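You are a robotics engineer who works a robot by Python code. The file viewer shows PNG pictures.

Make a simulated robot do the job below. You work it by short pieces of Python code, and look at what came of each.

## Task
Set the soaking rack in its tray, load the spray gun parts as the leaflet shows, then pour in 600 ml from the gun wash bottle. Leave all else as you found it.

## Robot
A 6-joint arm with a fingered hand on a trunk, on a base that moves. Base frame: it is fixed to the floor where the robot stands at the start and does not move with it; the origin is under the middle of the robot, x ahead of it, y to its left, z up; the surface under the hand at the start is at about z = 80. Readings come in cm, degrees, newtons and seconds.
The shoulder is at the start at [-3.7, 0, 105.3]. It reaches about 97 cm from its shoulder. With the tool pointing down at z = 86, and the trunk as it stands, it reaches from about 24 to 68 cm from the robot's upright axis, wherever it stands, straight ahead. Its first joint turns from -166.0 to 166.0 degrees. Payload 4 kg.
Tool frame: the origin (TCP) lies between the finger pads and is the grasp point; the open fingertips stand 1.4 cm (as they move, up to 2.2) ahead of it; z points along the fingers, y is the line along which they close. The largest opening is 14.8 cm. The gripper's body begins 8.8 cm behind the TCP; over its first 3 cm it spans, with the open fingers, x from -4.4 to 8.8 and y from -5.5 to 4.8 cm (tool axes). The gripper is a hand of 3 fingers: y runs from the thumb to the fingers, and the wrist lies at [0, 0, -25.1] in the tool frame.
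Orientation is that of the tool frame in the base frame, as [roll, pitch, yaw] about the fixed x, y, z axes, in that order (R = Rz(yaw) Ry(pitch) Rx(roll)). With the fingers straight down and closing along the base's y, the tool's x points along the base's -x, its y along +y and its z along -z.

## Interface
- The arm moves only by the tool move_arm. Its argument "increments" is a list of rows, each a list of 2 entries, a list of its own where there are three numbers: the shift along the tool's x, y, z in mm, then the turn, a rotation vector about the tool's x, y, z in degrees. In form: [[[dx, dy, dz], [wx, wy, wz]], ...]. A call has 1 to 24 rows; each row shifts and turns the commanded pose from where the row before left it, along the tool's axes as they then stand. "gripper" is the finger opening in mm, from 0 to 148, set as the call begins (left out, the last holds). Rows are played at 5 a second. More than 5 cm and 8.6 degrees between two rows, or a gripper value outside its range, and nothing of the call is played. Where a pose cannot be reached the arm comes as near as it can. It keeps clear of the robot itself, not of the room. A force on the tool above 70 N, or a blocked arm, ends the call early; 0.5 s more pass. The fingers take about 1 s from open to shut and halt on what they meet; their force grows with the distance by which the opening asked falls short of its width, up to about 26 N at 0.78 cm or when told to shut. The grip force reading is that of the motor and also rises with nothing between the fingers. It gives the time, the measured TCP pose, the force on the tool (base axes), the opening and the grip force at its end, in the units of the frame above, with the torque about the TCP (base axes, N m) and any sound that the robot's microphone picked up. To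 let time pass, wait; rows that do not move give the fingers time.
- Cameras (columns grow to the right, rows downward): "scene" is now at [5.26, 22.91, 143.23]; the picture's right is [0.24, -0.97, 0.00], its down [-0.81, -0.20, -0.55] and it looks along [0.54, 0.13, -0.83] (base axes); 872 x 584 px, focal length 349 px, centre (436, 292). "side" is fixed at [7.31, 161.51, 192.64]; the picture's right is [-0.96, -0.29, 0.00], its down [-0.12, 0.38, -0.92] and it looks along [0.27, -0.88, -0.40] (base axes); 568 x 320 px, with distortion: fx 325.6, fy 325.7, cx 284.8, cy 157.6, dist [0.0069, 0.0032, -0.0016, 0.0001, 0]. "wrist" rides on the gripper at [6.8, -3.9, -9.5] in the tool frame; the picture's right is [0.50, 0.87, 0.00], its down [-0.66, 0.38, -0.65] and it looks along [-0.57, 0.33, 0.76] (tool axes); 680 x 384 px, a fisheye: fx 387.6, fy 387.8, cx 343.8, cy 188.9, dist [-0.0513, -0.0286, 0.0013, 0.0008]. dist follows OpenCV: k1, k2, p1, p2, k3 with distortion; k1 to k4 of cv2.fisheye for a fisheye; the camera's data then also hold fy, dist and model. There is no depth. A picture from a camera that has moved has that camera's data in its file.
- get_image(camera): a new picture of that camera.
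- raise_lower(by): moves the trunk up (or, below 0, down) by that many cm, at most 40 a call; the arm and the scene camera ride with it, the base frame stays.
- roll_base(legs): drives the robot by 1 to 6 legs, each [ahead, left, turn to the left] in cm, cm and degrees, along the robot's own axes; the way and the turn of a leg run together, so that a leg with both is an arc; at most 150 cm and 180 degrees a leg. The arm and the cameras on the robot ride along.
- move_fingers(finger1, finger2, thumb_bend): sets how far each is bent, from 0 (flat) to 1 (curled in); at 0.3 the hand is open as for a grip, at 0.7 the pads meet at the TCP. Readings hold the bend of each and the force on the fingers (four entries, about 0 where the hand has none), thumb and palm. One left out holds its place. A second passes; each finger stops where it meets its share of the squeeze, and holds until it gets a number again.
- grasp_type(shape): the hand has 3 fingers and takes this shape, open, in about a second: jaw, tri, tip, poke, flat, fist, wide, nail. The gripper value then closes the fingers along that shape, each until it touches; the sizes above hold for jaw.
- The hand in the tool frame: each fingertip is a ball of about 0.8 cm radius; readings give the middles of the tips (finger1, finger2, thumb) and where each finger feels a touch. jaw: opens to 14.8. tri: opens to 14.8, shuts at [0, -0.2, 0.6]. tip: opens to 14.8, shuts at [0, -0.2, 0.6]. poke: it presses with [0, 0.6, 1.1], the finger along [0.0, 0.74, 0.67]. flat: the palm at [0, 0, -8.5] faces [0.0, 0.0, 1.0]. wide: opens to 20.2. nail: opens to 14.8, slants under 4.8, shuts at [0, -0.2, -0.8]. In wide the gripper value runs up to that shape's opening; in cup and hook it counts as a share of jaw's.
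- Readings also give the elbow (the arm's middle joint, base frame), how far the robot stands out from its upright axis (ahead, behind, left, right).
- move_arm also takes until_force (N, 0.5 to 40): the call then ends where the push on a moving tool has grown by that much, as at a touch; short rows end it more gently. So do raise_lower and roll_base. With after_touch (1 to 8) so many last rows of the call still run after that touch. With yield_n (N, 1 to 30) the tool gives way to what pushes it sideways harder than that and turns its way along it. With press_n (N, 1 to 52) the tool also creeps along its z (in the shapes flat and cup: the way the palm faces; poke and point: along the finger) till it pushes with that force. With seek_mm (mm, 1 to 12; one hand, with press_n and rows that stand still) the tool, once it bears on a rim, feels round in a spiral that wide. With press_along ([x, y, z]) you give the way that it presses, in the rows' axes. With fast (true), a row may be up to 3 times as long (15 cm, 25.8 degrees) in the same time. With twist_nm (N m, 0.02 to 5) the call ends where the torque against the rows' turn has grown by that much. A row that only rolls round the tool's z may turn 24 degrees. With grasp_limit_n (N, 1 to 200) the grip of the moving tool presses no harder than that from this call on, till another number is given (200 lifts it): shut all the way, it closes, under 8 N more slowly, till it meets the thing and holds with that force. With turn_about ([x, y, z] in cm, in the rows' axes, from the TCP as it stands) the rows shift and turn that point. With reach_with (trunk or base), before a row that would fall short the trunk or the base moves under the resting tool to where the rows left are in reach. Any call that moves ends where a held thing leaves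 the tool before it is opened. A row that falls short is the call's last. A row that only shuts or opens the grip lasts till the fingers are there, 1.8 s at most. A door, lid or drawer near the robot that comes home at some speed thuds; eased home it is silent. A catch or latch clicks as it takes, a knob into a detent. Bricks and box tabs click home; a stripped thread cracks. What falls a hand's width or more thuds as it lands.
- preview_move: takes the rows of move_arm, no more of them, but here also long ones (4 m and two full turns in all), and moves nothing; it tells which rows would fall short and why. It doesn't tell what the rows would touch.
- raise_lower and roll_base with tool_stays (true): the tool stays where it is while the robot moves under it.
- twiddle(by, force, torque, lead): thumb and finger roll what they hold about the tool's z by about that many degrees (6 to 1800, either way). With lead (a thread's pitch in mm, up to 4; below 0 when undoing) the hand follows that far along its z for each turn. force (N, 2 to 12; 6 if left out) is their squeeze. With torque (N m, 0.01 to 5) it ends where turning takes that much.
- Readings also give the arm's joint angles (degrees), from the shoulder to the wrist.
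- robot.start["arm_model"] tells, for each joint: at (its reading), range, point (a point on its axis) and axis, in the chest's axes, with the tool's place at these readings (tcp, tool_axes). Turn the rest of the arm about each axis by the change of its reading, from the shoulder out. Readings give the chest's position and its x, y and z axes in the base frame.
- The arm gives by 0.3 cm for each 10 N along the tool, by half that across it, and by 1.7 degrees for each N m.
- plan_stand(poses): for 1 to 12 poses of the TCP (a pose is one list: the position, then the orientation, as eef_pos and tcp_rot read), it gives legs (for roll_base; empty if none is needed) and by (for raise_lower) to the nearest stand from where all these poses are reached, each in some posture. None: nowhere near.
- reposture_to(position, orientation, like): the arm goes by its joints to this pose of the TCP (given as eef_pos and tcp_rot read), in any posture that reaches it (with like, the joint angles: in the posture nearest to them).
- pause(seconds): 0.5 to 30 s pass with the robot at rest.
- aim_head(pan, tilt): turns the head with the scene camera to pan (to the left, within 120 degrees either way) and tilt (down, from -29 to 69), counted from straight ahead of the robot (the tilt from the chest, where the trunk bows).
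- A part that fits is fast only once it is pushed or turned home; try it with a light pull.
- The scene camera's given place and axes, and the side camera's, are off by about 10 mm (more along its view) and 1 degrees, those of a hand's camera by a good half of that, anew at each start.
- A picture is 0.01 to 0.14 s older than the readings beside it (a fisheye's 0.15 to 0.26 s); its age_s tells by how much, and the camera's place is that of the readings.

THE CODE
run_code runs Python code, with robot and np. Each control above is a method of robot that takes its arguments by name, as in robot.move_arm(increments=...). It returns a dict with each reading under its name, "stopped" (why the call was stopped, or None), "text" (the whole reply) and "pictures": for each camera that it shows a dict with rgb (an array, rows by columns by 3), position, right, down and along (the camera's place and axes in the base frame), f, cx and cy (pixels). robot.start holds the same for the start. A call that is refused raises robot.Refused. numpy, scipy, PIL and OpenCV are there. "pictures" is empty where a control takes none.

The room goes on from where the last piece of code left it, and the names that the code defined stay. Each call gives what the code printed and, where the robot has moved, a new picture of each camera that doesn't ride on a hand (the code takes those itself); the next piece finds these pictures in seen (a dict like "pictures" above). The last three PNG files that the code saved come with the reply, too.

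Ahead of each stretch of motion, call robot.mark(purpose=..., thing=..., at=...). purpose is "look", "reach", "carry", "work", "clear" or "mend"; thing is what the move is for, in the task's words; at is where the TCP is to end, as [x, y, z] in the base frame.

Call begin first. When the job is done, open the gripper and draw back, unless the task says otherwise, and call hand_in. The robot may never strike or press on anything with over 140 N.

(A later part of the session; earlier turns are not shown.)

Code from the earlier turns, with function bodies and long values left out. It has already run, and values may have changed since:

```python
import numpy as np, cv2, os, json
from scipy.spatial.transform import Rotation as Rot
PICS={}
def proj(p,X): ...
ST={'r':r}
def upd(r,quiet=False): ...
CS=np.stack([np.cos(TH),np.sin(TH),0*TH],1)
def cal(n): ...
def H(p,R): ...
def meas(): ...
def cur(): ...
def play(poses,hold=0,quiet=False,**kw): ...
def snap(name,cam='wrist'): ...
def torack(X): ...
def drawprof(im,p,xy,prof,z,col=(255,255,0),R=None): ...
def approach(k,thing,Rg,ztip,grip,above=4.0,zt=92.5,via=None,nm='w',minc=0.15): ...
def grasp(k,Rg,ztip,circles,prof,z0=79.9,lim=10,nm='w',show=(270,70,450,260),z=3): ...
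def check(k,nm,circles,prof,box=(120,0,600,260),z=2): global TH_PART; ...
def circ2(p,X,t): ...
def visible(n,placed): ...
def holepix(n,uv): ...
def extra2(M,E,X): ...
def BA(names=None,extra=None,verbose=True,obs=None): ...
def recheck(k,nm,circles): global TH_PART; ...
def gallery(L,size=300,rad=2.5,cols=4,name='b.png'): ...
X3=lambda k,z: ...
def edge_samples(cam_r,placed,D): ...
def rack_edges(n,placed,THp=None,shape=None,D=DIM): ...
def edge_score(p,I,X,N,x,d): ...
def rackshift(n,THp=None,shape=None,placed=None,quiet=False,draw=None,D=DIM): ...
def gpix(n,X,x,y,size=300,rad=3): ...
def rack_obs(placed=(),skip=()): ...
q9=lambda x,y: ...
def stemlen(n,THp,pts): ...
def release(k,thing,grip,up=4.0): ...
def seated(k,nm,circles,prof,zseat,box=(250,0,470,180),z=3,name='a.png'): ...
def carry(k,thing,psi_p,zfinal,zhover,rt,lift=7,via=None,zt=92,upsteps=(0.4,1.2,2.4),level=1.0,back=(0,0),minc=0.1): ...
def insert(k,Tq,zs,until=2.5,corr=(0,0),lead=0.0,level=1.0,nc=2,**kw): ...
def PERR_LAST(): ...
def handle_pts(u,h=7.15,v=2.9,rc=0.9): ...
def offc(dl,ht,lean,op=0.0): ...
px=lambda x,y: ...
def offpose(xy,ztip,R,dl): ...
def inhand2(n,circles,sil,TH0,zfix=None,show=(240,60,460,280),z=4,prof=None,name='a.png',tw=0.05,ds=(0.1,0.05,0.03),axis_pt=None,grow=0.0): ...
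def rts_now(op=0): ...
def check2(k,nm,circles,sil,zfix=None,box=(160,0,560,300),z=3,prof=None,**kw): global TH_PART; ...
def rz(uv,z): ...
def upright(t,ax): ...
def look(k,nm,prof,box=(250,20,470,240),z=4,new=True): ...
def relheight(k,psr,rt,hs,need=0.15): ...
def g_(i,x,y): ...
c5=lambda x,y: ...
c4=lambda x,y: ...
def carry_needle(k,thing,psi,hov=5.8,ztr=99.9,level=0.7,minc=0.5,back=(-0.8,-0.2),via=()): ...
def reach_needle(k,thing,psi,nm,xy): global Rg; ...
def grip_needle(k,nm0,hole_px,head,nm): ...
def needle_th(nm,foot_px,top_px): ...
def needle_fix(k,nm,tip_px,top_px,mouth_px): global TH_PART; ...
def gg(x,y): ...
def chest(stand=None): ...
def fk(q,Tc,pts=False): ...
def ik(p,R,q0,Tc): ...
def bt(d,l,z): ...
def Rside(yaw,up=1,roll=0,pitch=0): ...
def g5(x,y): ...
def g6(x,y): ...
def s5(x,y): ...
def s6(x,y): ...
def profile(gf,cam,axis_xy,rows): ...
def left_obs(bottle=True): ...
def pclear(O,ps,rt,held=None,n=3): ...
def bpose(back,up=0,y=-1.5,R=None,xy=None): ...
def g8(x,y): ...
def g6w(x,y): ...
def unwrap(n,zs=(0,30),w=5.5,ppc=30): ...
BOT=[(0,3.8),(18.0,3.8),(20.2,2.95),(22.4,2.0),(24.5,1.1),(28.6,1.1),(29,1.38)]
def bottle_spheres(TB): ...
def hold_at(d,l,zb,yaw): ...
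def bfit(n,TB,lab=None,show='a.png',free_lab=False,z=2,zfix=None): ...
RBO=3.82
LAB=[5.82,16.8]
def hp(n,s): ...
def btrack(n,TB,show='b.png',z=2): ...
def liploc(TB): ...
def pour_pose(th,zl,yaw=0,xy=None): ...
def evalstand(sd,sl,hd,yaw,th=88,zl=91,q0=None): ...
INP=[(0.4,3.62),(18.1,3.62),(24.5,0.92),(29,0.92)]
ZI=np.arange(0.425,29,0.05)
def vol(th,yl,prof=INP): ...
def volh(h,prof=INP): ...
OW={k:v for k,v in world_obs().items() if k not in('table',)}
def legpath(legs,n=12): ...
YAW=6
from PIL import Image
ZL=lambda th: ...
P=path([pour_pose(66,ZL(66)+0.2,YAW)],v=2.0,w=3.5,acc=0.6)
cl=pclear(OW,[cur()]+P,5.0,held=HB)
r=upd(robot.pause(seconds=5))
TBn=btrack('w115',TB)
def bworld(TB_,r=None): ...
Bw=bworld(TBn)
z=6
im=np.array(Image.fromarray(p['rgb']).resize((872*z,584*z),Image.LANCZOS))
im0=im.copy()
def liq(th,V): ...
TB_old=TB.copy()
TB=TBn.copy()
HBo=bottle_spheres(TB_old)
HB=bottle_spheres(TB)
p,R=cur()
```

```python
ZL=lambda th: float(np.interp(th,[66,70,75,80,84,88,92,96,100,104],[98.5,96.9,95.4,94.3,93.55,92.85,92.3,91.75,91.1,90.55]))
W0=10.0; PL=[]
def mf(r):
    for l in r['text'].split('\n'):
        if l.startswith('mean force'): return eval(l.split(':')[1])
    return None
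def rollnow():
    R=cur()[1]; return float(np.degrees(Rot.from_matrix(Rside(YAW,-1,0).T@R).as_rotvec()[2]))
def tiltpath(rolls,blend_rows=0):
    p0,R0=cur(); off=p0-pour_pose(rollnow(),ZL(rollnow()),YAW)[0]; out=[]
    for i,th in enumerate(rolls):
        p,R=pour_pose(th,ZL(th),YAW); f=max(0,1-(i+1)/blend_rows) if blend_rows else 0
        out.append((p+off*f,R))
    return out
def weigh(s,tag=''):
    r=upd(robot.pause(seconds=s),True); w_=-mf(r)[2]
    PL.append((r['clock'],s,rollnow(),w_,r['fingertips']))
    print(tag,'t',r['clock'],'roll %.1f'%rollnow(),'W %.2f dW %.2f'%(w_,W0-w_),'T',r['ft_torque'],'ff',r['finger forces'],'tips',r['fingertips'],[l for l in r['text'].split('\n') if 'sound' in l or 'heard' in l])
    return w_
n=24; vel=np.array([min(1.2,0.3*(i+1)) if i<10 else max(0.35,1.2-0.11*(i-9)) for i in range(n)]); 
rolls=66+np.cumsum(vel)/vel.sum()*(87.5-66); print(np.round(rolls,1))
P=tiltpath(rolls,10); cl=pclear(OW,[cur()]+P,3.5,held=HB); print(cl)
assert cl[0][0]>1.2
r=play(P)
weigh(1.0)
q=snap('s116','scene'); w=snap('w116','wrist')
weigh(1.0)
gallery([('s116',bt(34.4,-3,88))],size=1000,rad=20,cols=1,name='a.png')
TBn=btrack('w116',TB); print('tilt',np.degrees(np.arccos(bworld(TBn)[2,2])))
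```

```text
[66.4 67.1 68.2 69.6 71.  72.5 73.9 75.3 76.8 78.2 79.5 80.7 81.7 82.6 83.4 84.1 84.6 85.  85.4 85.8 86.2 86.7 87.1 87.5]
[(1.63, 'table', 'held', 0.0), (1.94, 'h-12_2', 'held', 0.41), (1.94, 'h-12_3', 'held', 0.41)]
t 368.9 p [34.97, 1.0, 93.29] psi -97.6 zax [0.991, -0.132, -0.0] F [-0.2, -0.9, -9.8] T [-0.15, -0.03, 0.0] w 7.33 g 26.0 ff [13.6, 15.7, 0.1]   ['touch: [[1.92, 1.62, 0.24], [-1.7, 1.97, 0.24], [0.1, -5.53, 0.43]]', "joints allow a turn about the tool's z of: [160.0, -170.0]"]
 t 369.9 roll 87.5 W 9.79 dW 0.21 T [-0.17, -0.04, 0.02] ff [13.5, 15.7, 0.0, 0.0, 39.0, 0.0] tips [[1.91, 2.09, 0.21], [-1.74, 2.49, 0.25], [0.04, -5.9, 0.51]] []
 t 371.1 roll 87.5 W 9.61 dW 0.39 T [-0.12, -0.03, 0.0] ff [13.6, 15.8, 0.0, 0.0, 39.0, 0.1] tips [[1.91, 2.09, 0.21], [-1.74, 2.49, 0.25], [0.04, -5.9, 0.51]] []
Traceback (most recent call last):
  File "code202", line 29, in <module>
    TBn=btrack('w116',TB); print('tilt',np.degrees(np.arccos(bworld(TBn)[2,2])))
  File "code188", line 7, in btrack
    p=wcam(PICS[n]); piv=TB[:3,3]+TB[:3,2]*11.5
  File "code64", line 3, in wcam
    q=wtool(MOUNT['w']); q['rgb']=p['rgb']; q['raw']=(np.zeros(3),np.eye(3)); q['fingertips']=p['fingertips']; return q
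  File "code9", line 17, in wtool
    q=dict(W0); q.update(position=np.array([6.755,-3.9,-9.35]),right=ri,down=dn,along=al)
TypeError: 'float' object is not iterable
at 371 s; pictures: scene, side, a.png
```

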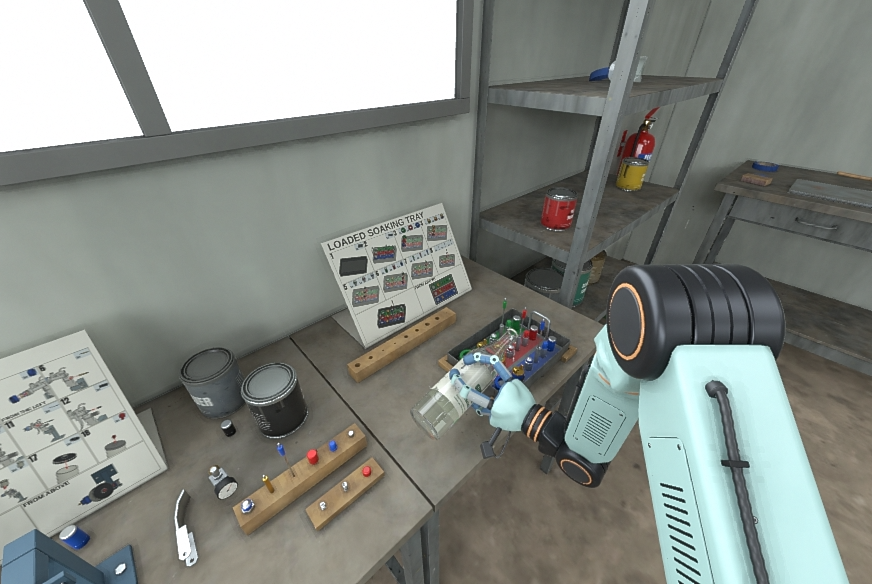

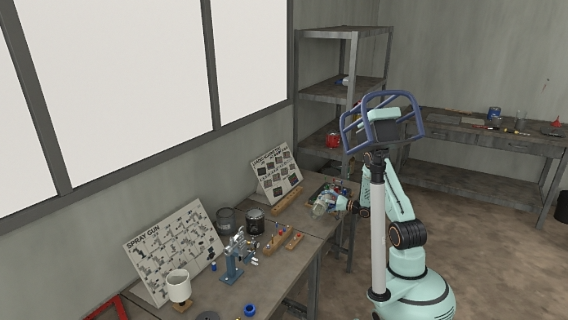

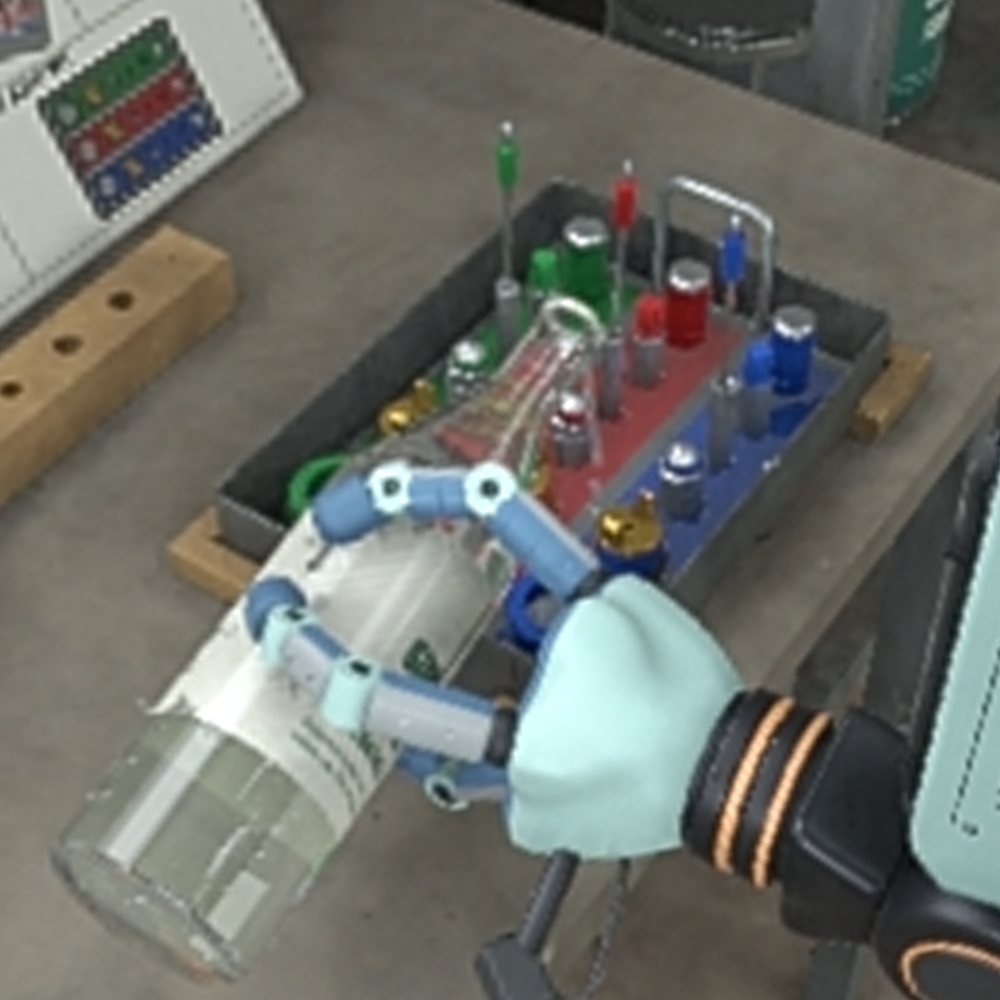

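```python
WREF=10.0
W0=dict(robot.start['pictures']['wrist'])
print({k:v for k,v in W0.items() if k!='rgb'})
def weigh(s,tag=''):
    r=upd(robot.pause(seconds=s),True); w_=-mf(r)[2]
    PL.append((r['clock'],s,rollnow(),w_,r['fingertips']))
    print(tag,'t',r['clock'],'roll %.1f'%rollnow(),'W %.2f dW %.2f'%(w_,WREF-w_),'T',r['ft_torque'],'ff',r['finger forces'],'tips',r['fingertips'],[l for l in r['text'].split('\n') if 'sound' in l or 'heard' in l])
    return w_
T5=btrack('w115',TB,show=None)
TBn=btrack('w116',TB); print('tilt',np.degrees(np.arccos(bworld(TBn)[2,2])))
q=snap('s117','scene')
gallery([('s116',bt(34.4,-3,88)),('s117',bt(34.4,-3,88))],size=900,rad=21,cols=2,name='a.png')
```

```text
{'position': array([ 32.  , -11.43, 117.85]), 'right': array([-0.5 ,  0.87, -0.  ]), 'down': array([0.66, 0.38, 0.65]), 'along': array([ 0.57,  0.33, -0.76]), 'f': 387.6, 'cx': 343.8, 'cy': 188.9, 'fy': 387.8, 'dist': array([-0.05, -0.03,  0.  ,  0.  ]), 'model': 'fisheye', 'age_s': 0.235}
w115 base [12.18 -3.29  0.18] axis [-0.992, 0.12, -0.043] mid [ 0.77 -1.91 -0.31] mouth [-16.58   0.19  -1.06] ncc 0.80
w116 base [12.16 -3.18  0.14] axis [-0.993, 0.111, -0.04] mid [ 0.74 -1.9  -0.32] mouth [-16.64   0.05  -1.02] ncc 0.79
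tilt 81.17221772916798
at 374 s; pictures: b.png, a.png
```

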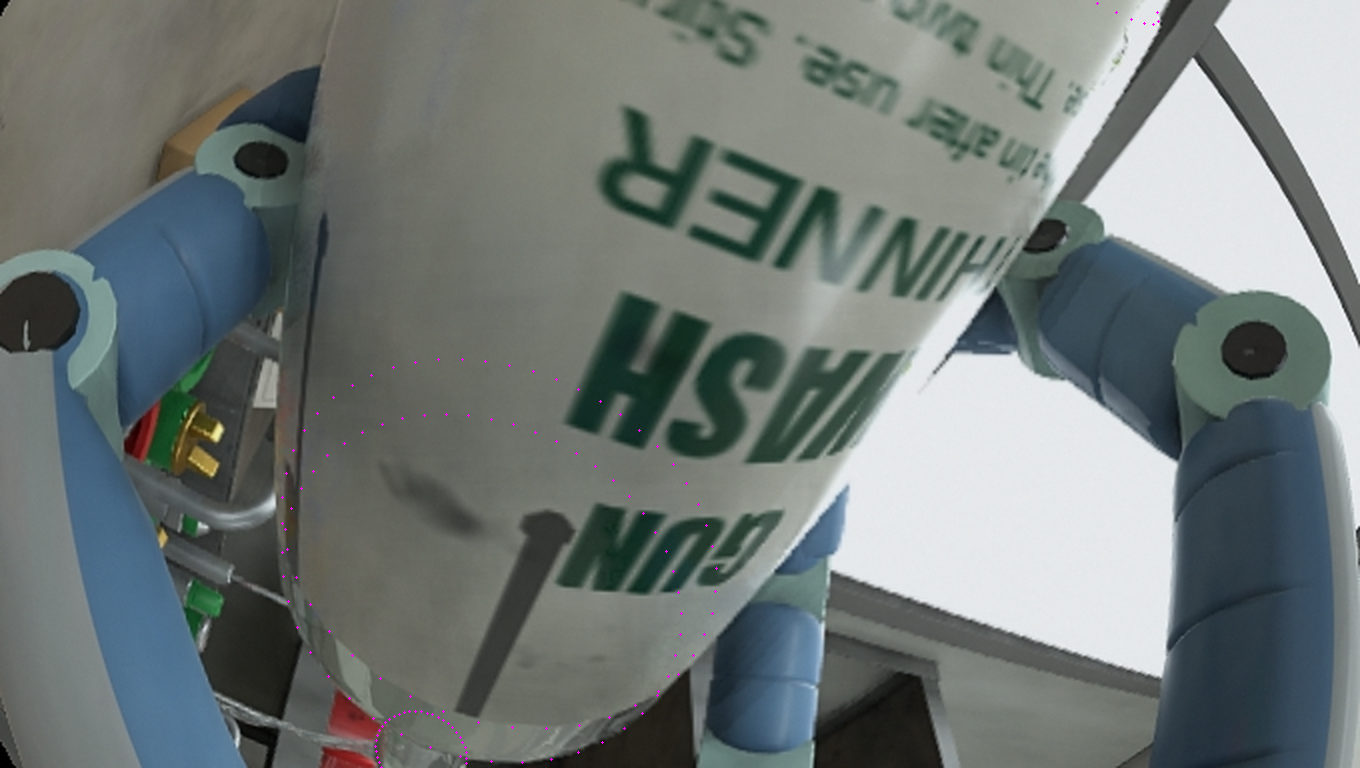

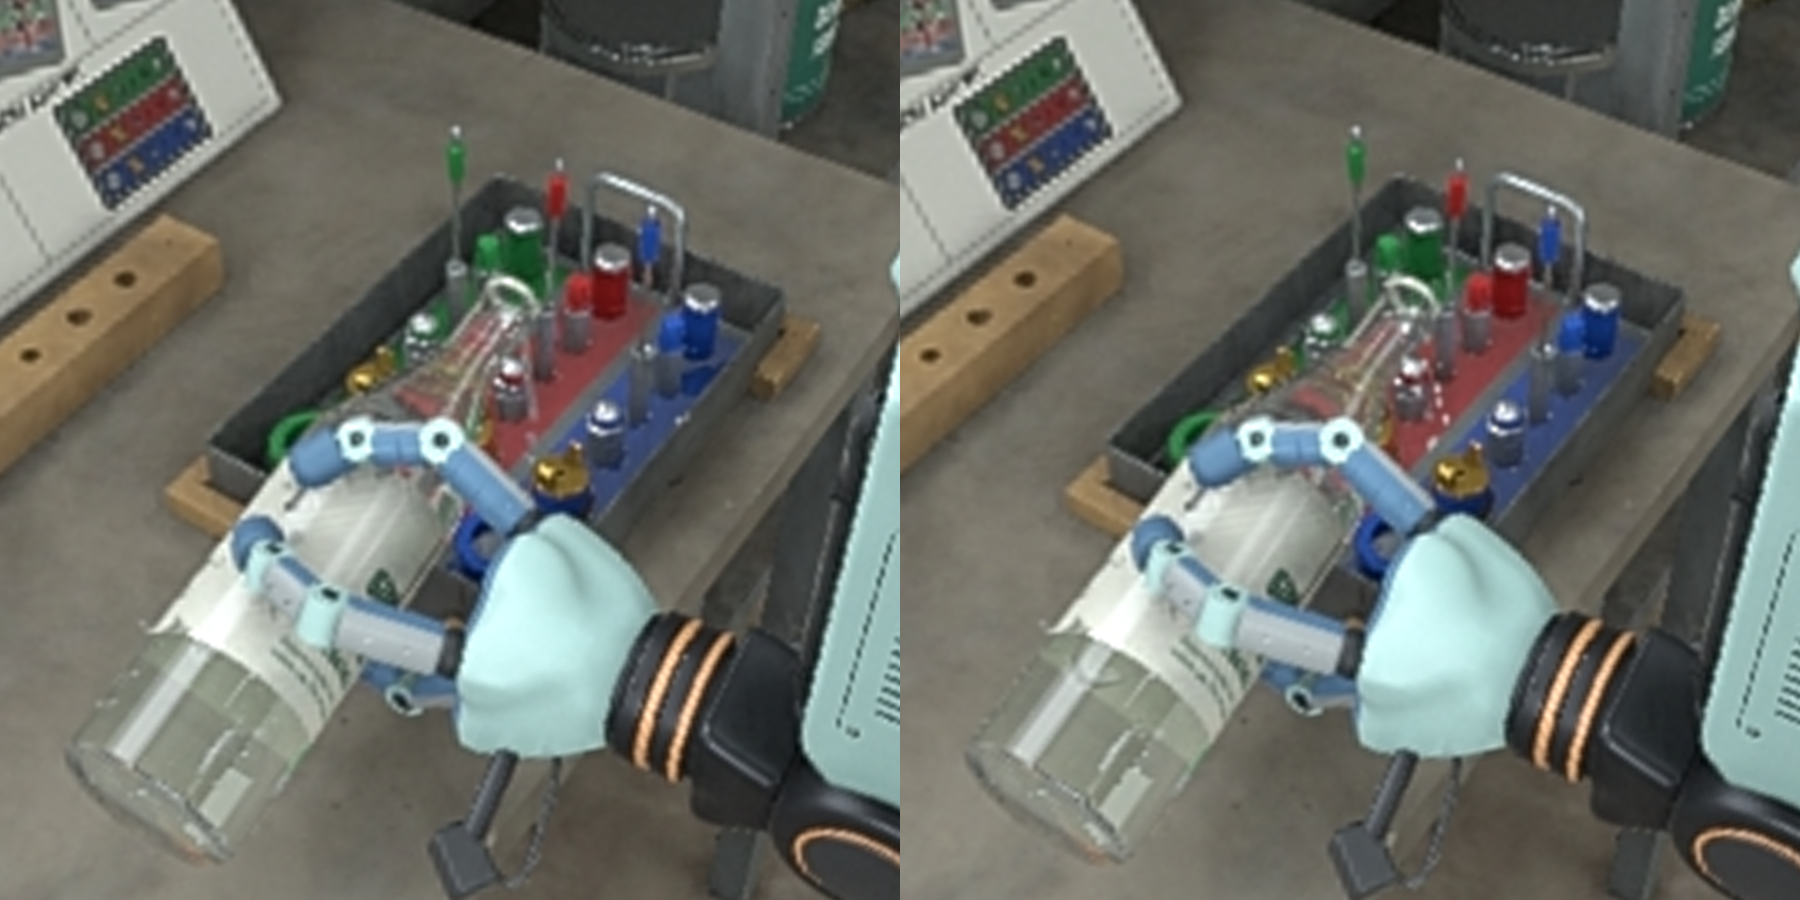

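```python
TB=TBn.copy(); HB=bottle_spheres(TB)
n=20; vel=np.array([min(1,0.35*(i+1),0.35*(n-i)) for i in range(n)])
rolls=87.5+np.cumsum(vel)/vel.sum()*(94.5-87.5)
P=tiltpath(rolls,10)
r=play(P)
ws=[]
for i in range(6):
    w_=weigh(1.0); ws.append(w_)
    if i in (0,3): snap('s118_%d'%i,'scene'); snap('w118_%d'%i,'wrist')
    if WREF-w_>4.7:
        r=play(tiltpath(np.linspace(93,82,7))); print('tilted back'); break
q=snap('s118','scene'); w=snap('w118','wrist')
gallery([('s118_0',bt(34.4,-1,90)),('s118',bt(34.4,-1,90))],size=900,rad=22,cols=2,name='a.png')
```

```text
t 380.7 p [34.87, 1.1, 94.42] psi -97.7 zax [0.991, -0.132, 0.002] F [0.0, 0.0, -7.9] T [-0.11, -0.03, -0.01] w 7.28 g 25.7 ff [13.9, 16.2, 0.1]   ['touch: [[1.9, 1.56, 0.2], [-1.72, 2.02, 0.21], [-0.06, -5.36, 0.47]]', "joints allow a turn about the tool's z of: [160.0, -180.0]"]
 t 381.8 roll 94.5 W 8.07 dW 1.93 T [-0.1, -0.01, 0.02] ff [14.0, 16.5, 0.0, 0.0, 38.4, 0.0] tips [[1.88, 2.09, 0.18], [-1.74, 2.49, 0.25], [0.04, -5.9, 0.51]] []
 t 382.9 roll 94.5 W 7.71 dW 2.29 T [-0.09, -0.06, 0.0] ff [14.0, 16.7, 0.0, 0.0, 38.4, 0.1] tips [[1.88, 2.09, 0.18], [-1.74, 2.49, 0.25], [0.04, -5.9, 0.51]] []
 t 383.9 roll 94.5 W 7.32 dW 2.68 T [-0.11, 0.0, -0.03] ff [14.1, 16.7, 0.0, 0.1, 38.3, 0.0] tips [[1.88, 2.09, 0.18], [-1.74, 2.49, 0.25], [0.04, -5.9, 0.51]] []
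 t 385.0 roll 94.5 W 7.51 dW 2.49 T [-0.1, -0.01, 0.02] ff [14.1, 16.8, 0.1, 0.0, 38.3, 0.1] tips [[1.88, 2.09, 0.18], [-1.74, 2.49, 0.25], [0.04, -5.9, 0.51]] []
 t 386.1 roll 94.5 W 7.64 dW 2.36 T [-0.11, -0.05, -0.01] ff [14.0, 16.9, 0.0, 0.0, 38.2, 0.1] tips [[1.88, 2.09, 0.18], [-1.74, 2.49, 0.25], [0.04, -5.9, 0.51]] []
 t 387.2 roll 94.5 W 7.51 dW 2.49 T [-0.08, -0.02, -0.03] ff [14.2, 17.0, 0.0, 0.1, 38.2, 0.1] tips [[1.88, 2.09, 0.18], [-1.74, 2.49, 0.25], [0.04, -5.9, 0.51]] []
at 387 s; pictures: scene, side, a.png
```

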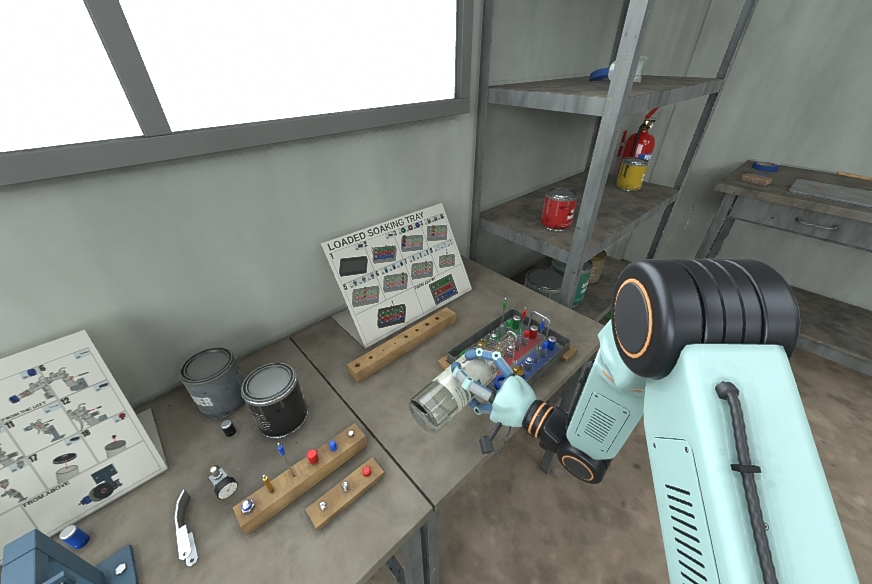

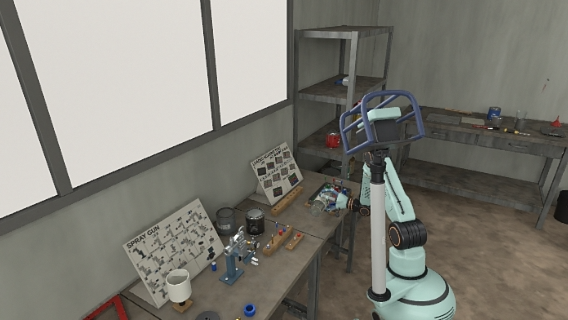

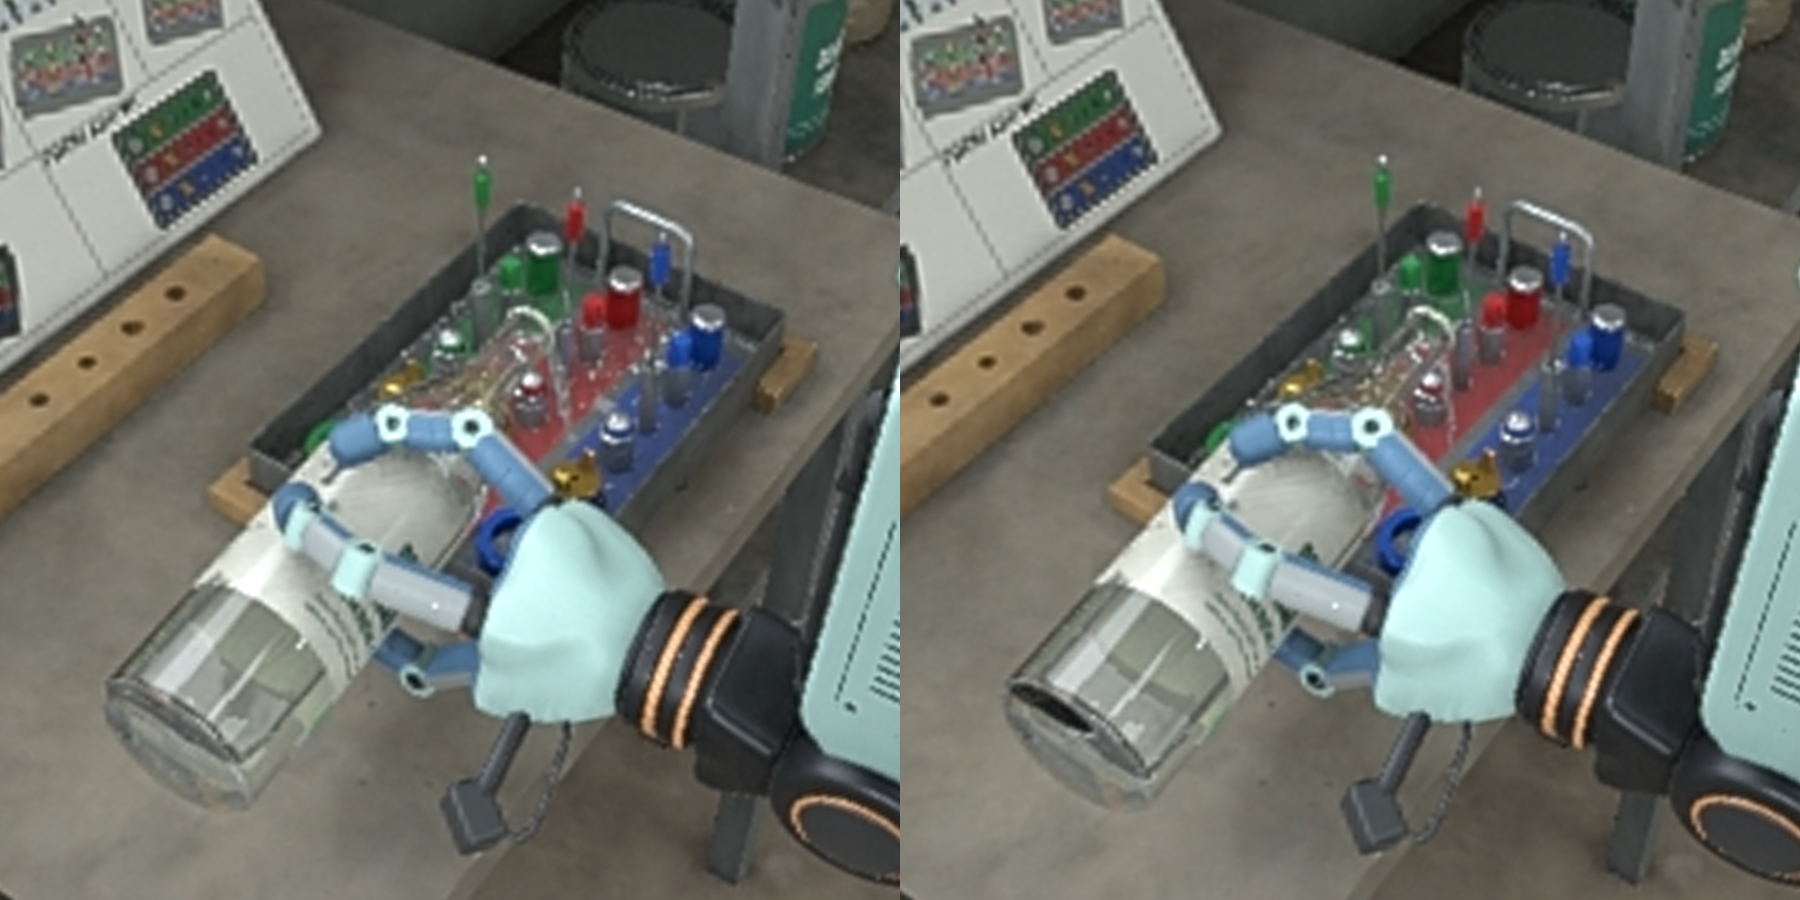

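```python
w_=weigh(3.0)
q=snap('s119','scene'); w=snap('w119','wrist'); d=snap('d119','side')
SS={'a':[robot.get_image(camera='scene')['pictures']['scene']['rgb'].astype(float) for i in range(3)]}
MP={'119':meas()}
TBn=btrack('w119',TB,show=None); Bw=H(*MP['119'])@TBn; print('tilt',np.degrees(np.arccos(Bw[2,2])))
p=cal('s119'); z=10
im=np.array(Image.fromarray(p['rgb']).resize((872*z,584*z),Image.BICUBIC)); im0=im.copy()
drawprof(im,p,Bw[:3,3],[(0,RBO),(LAB[0],RBO),(LAB[1],RBO),(18.4,RBO),(24.5,1.2),(29,1.4)],z,(255,0,255),Bw[:3,:3])
Image.fromarray(np.hstack([im0[360*z:440*z,400*z:480*z],im[360*z:440*z,400*z:480*z]])).save('a.png')
Image.fromarray(im[300*z:440*z,400*z:580*z]).save('b.png')
```

```text
t 392.8 roll 94.5 W 6.84 dW 3.16 T [-0.14, 0.0, 0.02] ff [14.1, 17.1, 0.0, 0.0, 38.2, 0.1] tips [[1.88, 2.09, 0.18], [-1.74, 2.49, 0.25], [0.04, -5.9, 0.51]] []
w119 base [12.14 -3.02  0.11] axis [-0.994, 0.102, -0.037] mid [ 0.71 -1.84 -0.32] mouth [-16.69  -0.05  -0.96] ncc 0.80
tilt 88.71939140823255
at 393 s; pictures: scene, side, a.png, b.png
```

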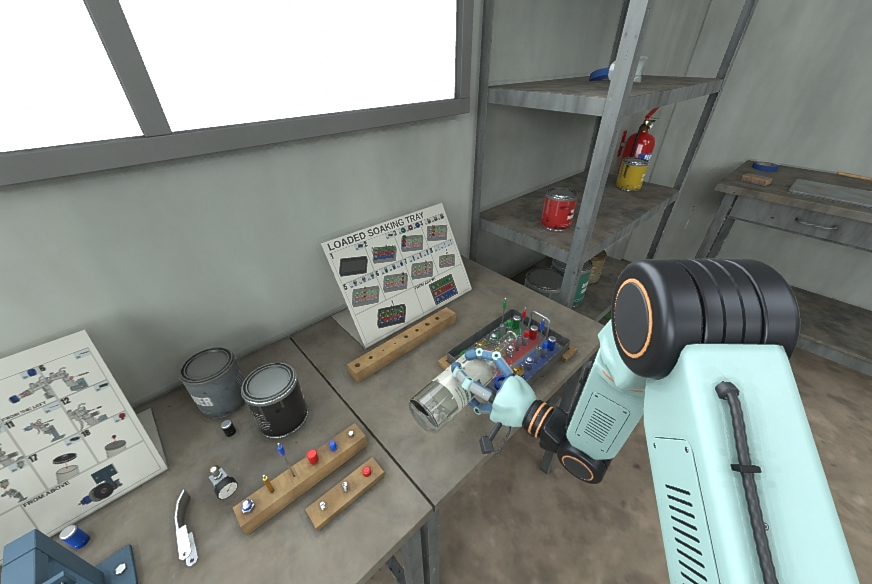

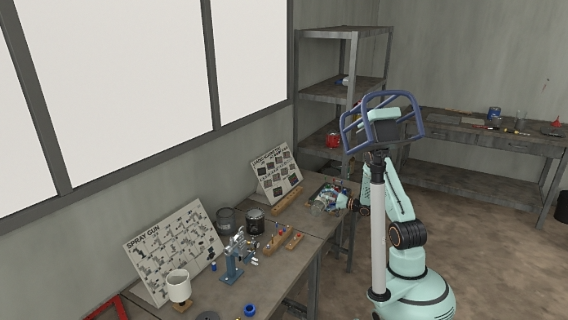

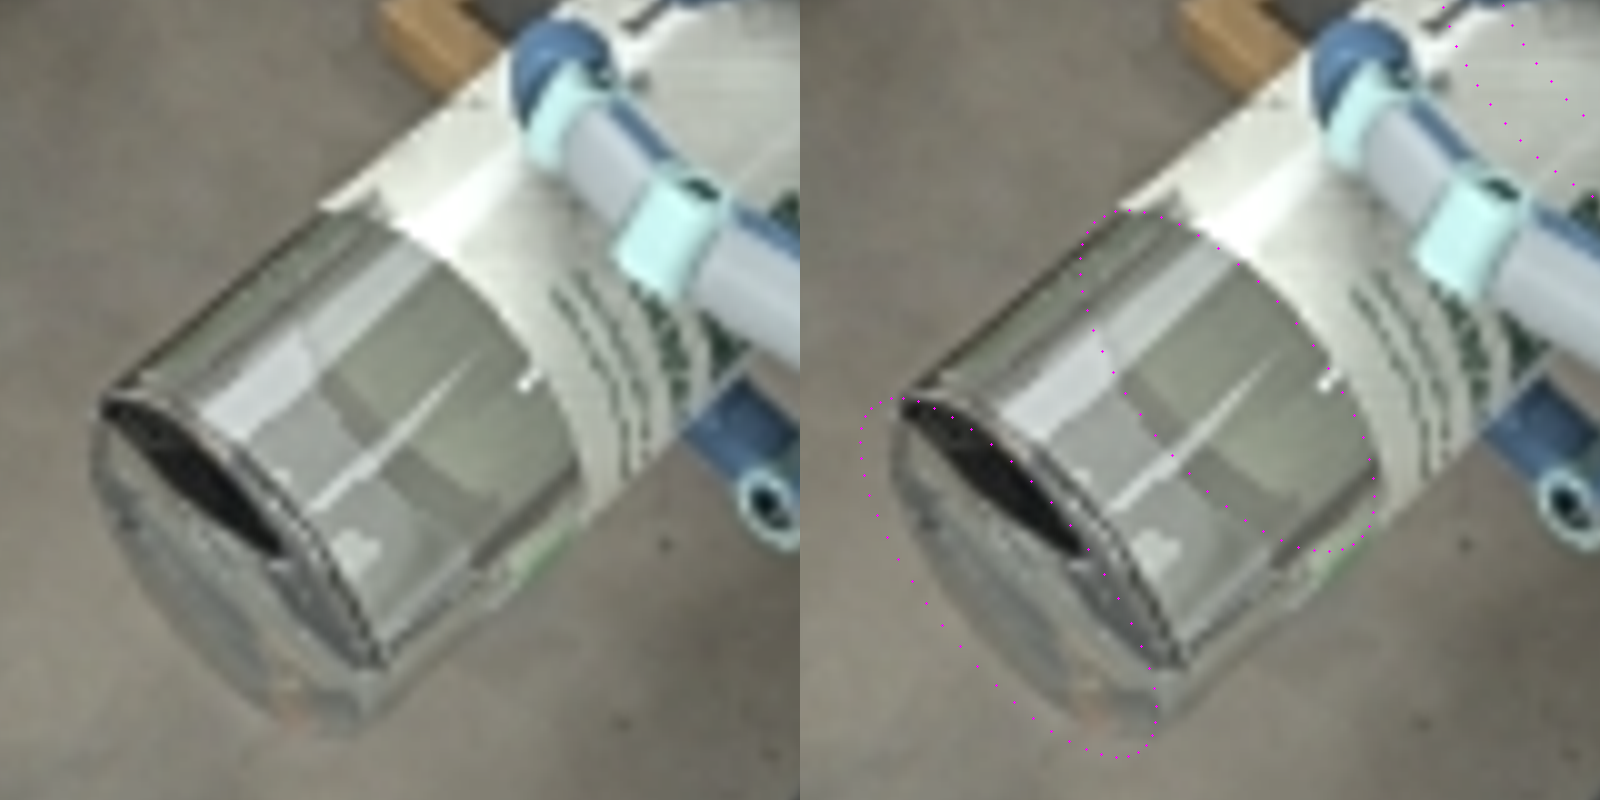

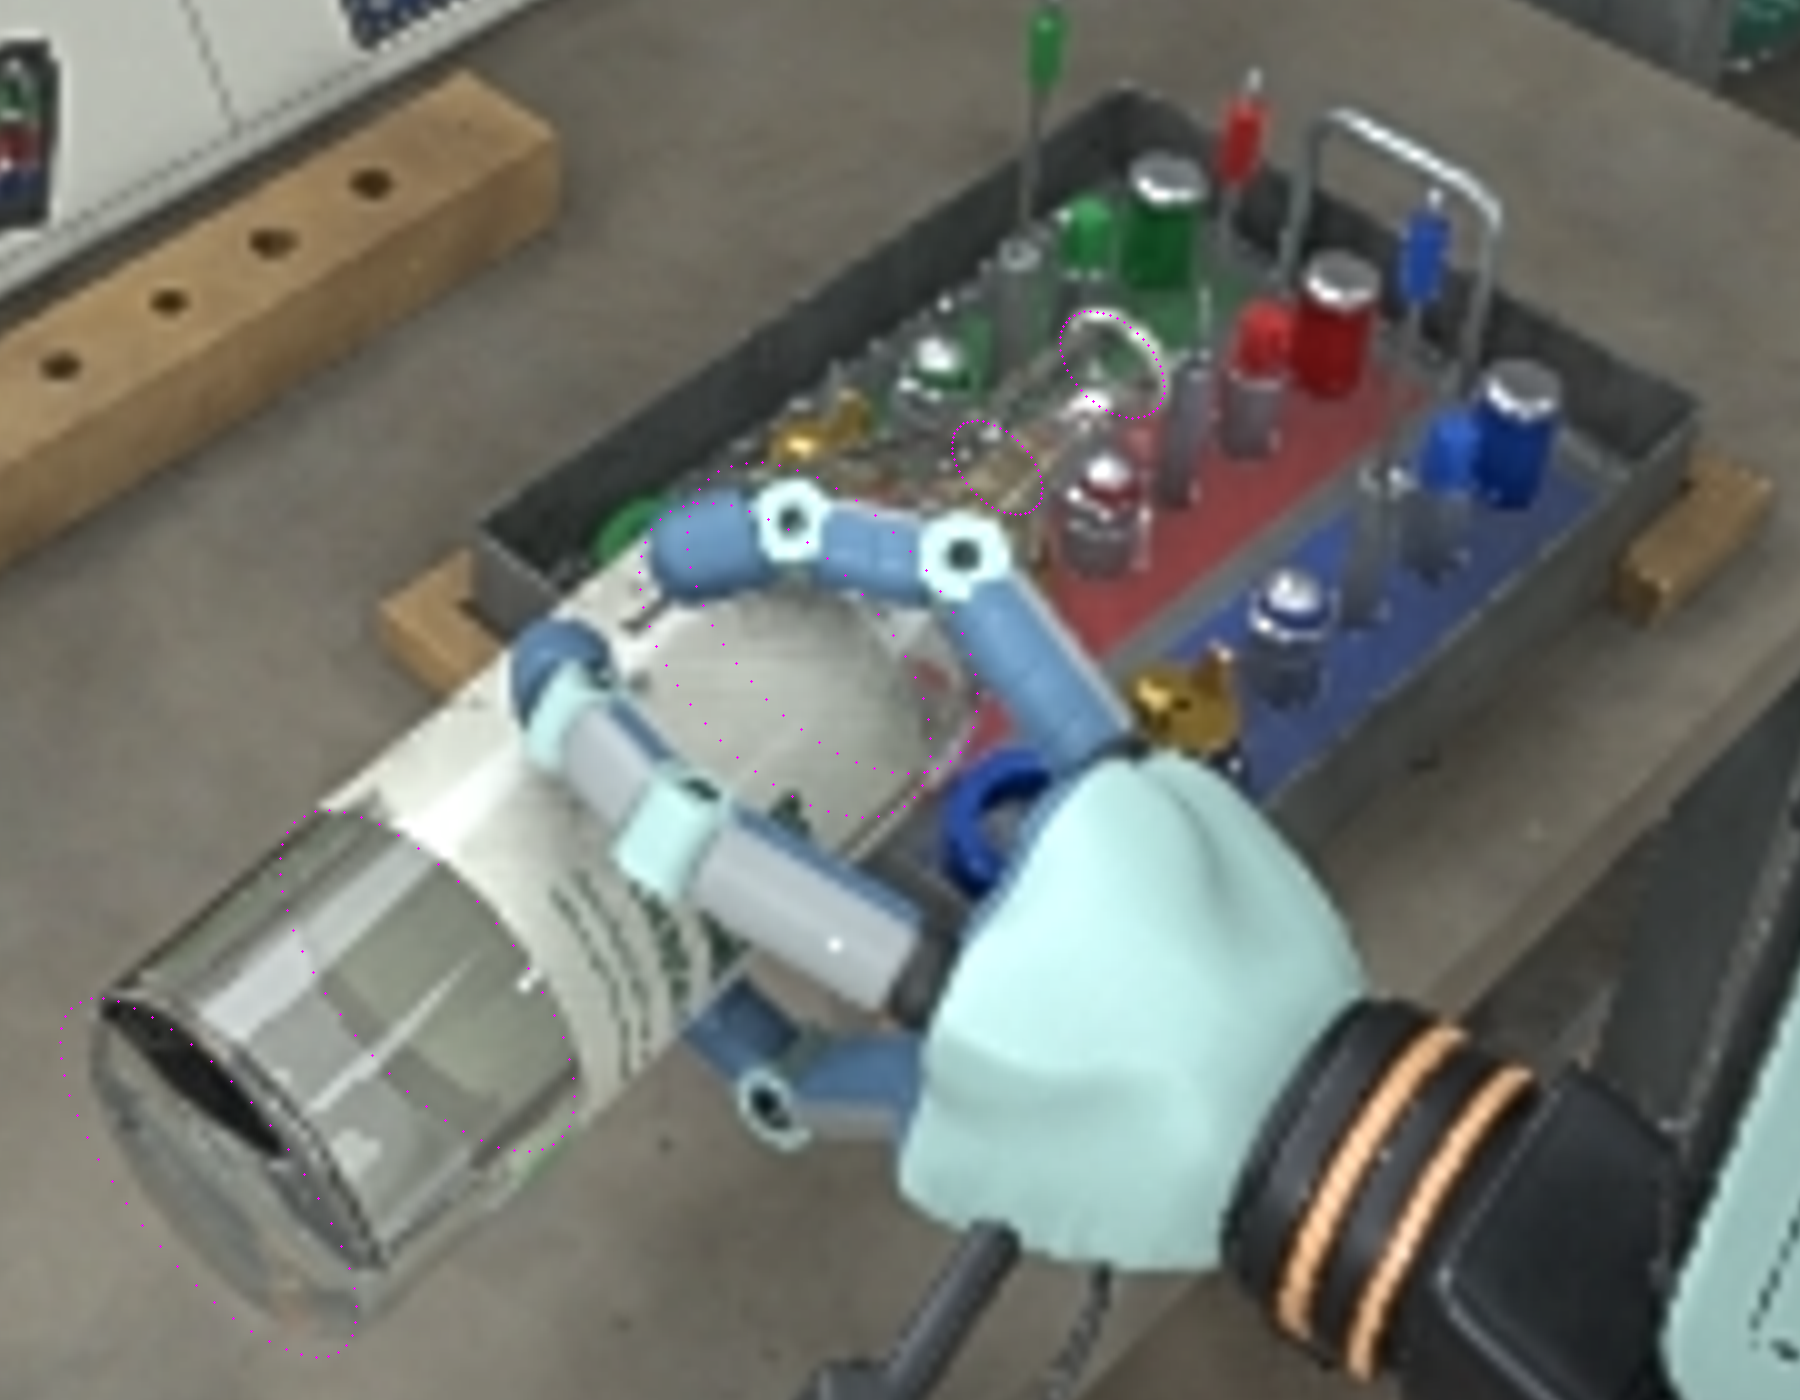

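```python
def waterline(Bw,V,zmax=29,n=120):
    """points where the level surface meets the inner wall and floor"""
    th=np.degrees(np.arccos(Bw[2,2])); m,_=liq(th,V); a=Bw[:3,2]; up=np.array([0,0,1.])-a*a[2]; up/=np.linalg.norm(up); sd=np.cross(a,up)
    P=[]
    for z_ in np.linspace(0.4,zmax,n):
        R_=np.interp(z_,*zip(*INP)); y=m+(29-z_)/np.tan(np.radians(th))
        if abs(y)<R_:
            s=np.sqrt(R_*R_-y*y); P+= [Bw[:3,3]+a*z_+up*y+sd*s,Bw[:3,3]+a*z_+up*y-sd*s]
    y=m+(29-0.4)/np.tan(np.radians(th))
    if abs(y)<3.62:
        s=np.sqrt(3.62**2-y*y); P+=[Bw[:3,3]+a*0.4+up*y+sd*t for t in np.linspace(-s,s,30)]
    return np.array(P),m
def wl_show(n,Bw,Vs,box=(400,360,480,440),z=8,name='a.png',cols=3):
    p=cal(n); im0=np.array(Image.fromarray(p['rgb']).crop(box).resize(((box[2]-box[0])*z,(box[3]-box[1])*z),Image.BICUBIC)); ims=[im0]
    for V in Vs:
        im=im0.copy(); Pw,m=waterline(Bw,V)
        for u in ((proj(p,Pw)+.5-box[:2])*z-.5): cv2.circle(im,(int(round(u[0])),int(round(u[1]))),1,(255,0,0),-1)
        for zz,r_ in [(0.4,RBO),(LAB[0],RBO)]:
            for u in ((proj(p,Bw[:3,3]+(np.array([0,0,zz])+r_*CS)@Bw[:3,:3].T)+.5-box[:2])*z-.5): cv2.circle(im,(int(round(u[0])),int(round(u[1]))),1,(255,0,255),-1)
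        cv2.putText(im,'%d  lip %.2f'%(V,m),(10,30),0,0.9,(255,255,0),2); ims.append(im)
    while len(ims)%cols: ims.append(im0*0)
    Image.fromarray(np.vstack([np.hstack(ims[i:i+cols]) for i in range(0,len(ims),cols)])).save(name)
wl_show('s119',Bw,[330,380,430,480,530])
print(ST['r']['text'])
```

```text
clock: 392.8
eef_pos: [34.86, 1.11, 94.45]
tcp_rot: [89.9, -4.6, 82.4]
force: [0.3, 0.5, -7.9]
mean force: [0.18, 0.09, -6.84]
ft_torque: [-0.14, 0.0, 0.02]
width: 7.27
grip_force: 26.1
shape: jaw
bend: [0.61, 0.61, 0.45]
finger forces: [14.1, 17.1, 0.0, 0.0, 38.2, 0.1]
fingertips: [[1.88, 2.09, 0.18], [-1.74, 2.49, 0.25], [0.04, -5.9, 0.51]]
touch: [[1.89, 1.6, 0.22], [-1.59, 2.01, 0.19], [0.03, -5.39, 0.55]]
joint angles: [16.5, 37.0, 0.0, 125.7, -52.6, -87.9, 12.3]
elbow: [7.4, 12.24, 127.81]
trunk travel left (down, up): [-20.4, 11.3]
robot x, y, heading: [-5.64, 35.61, -43.8]
stands out: [55.7, 30.8, 35.1, 26.0]
chest position: [-10.54, 39.78, 105.72]
chest axes: [[0.7075, -0.684, -0.1777], [0.6951, 0.7189, 0.0], [0.1278, -0.1235, 0.9841]]
head pan, tilt: [-12.0, 35.0]
at 393 s; pictures: a.png
```

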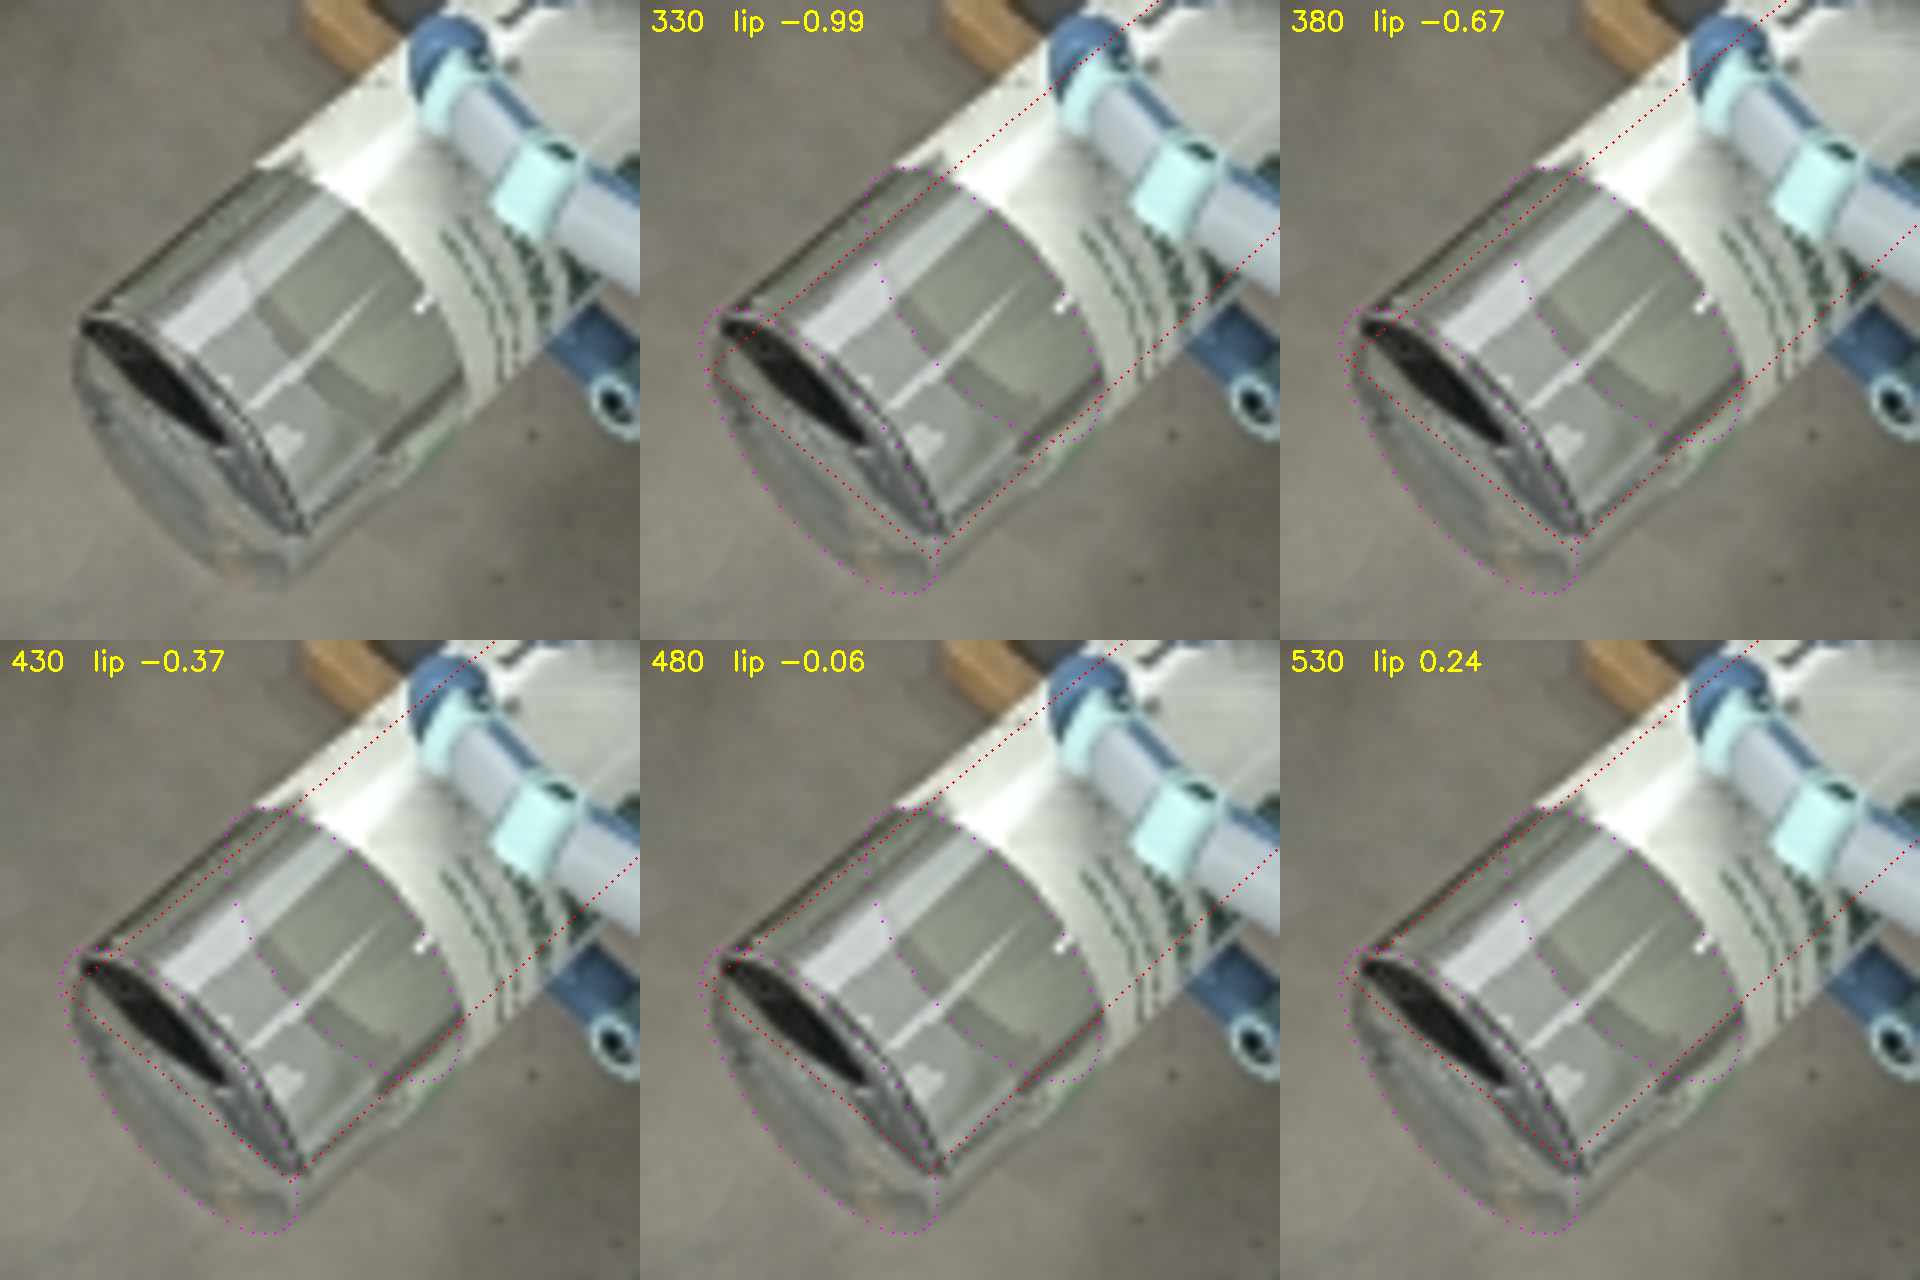

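```python
print([k for k in PICS.keys()][-40:])
ims=[]
for n in ['w105','w106','w107','w108','w109','w110']:
    if n in PICS: ims.append(PICS[n]['rgb'])
while len(ims)%2: ims.append(ims[0]*0)
Image.fromarray(np.vstack([np.hstack(ims[i:i+2]) for i in range(0,len(ims),2)])).save('a.png')
```

```text
['s99', 'w100', 'w101', 'w102', 's102', 'w103', 'w104', 's104', 'd104', 's105', 's106', 'd106', 'w106', 'w107', 's107', 'w108', 'w109', 'w110', 'w111', 'w112', 's112', 'w113', 's113', 's114', 'w114', 'd114', 's115', 'w115', 's116', 'w116', 's117', 's118_0', 'w118_0', 's118_3', 'w118_3', 's118', 'w118', 's119', 'w119', 'd119']
at 393 s; pictures: a.png
```

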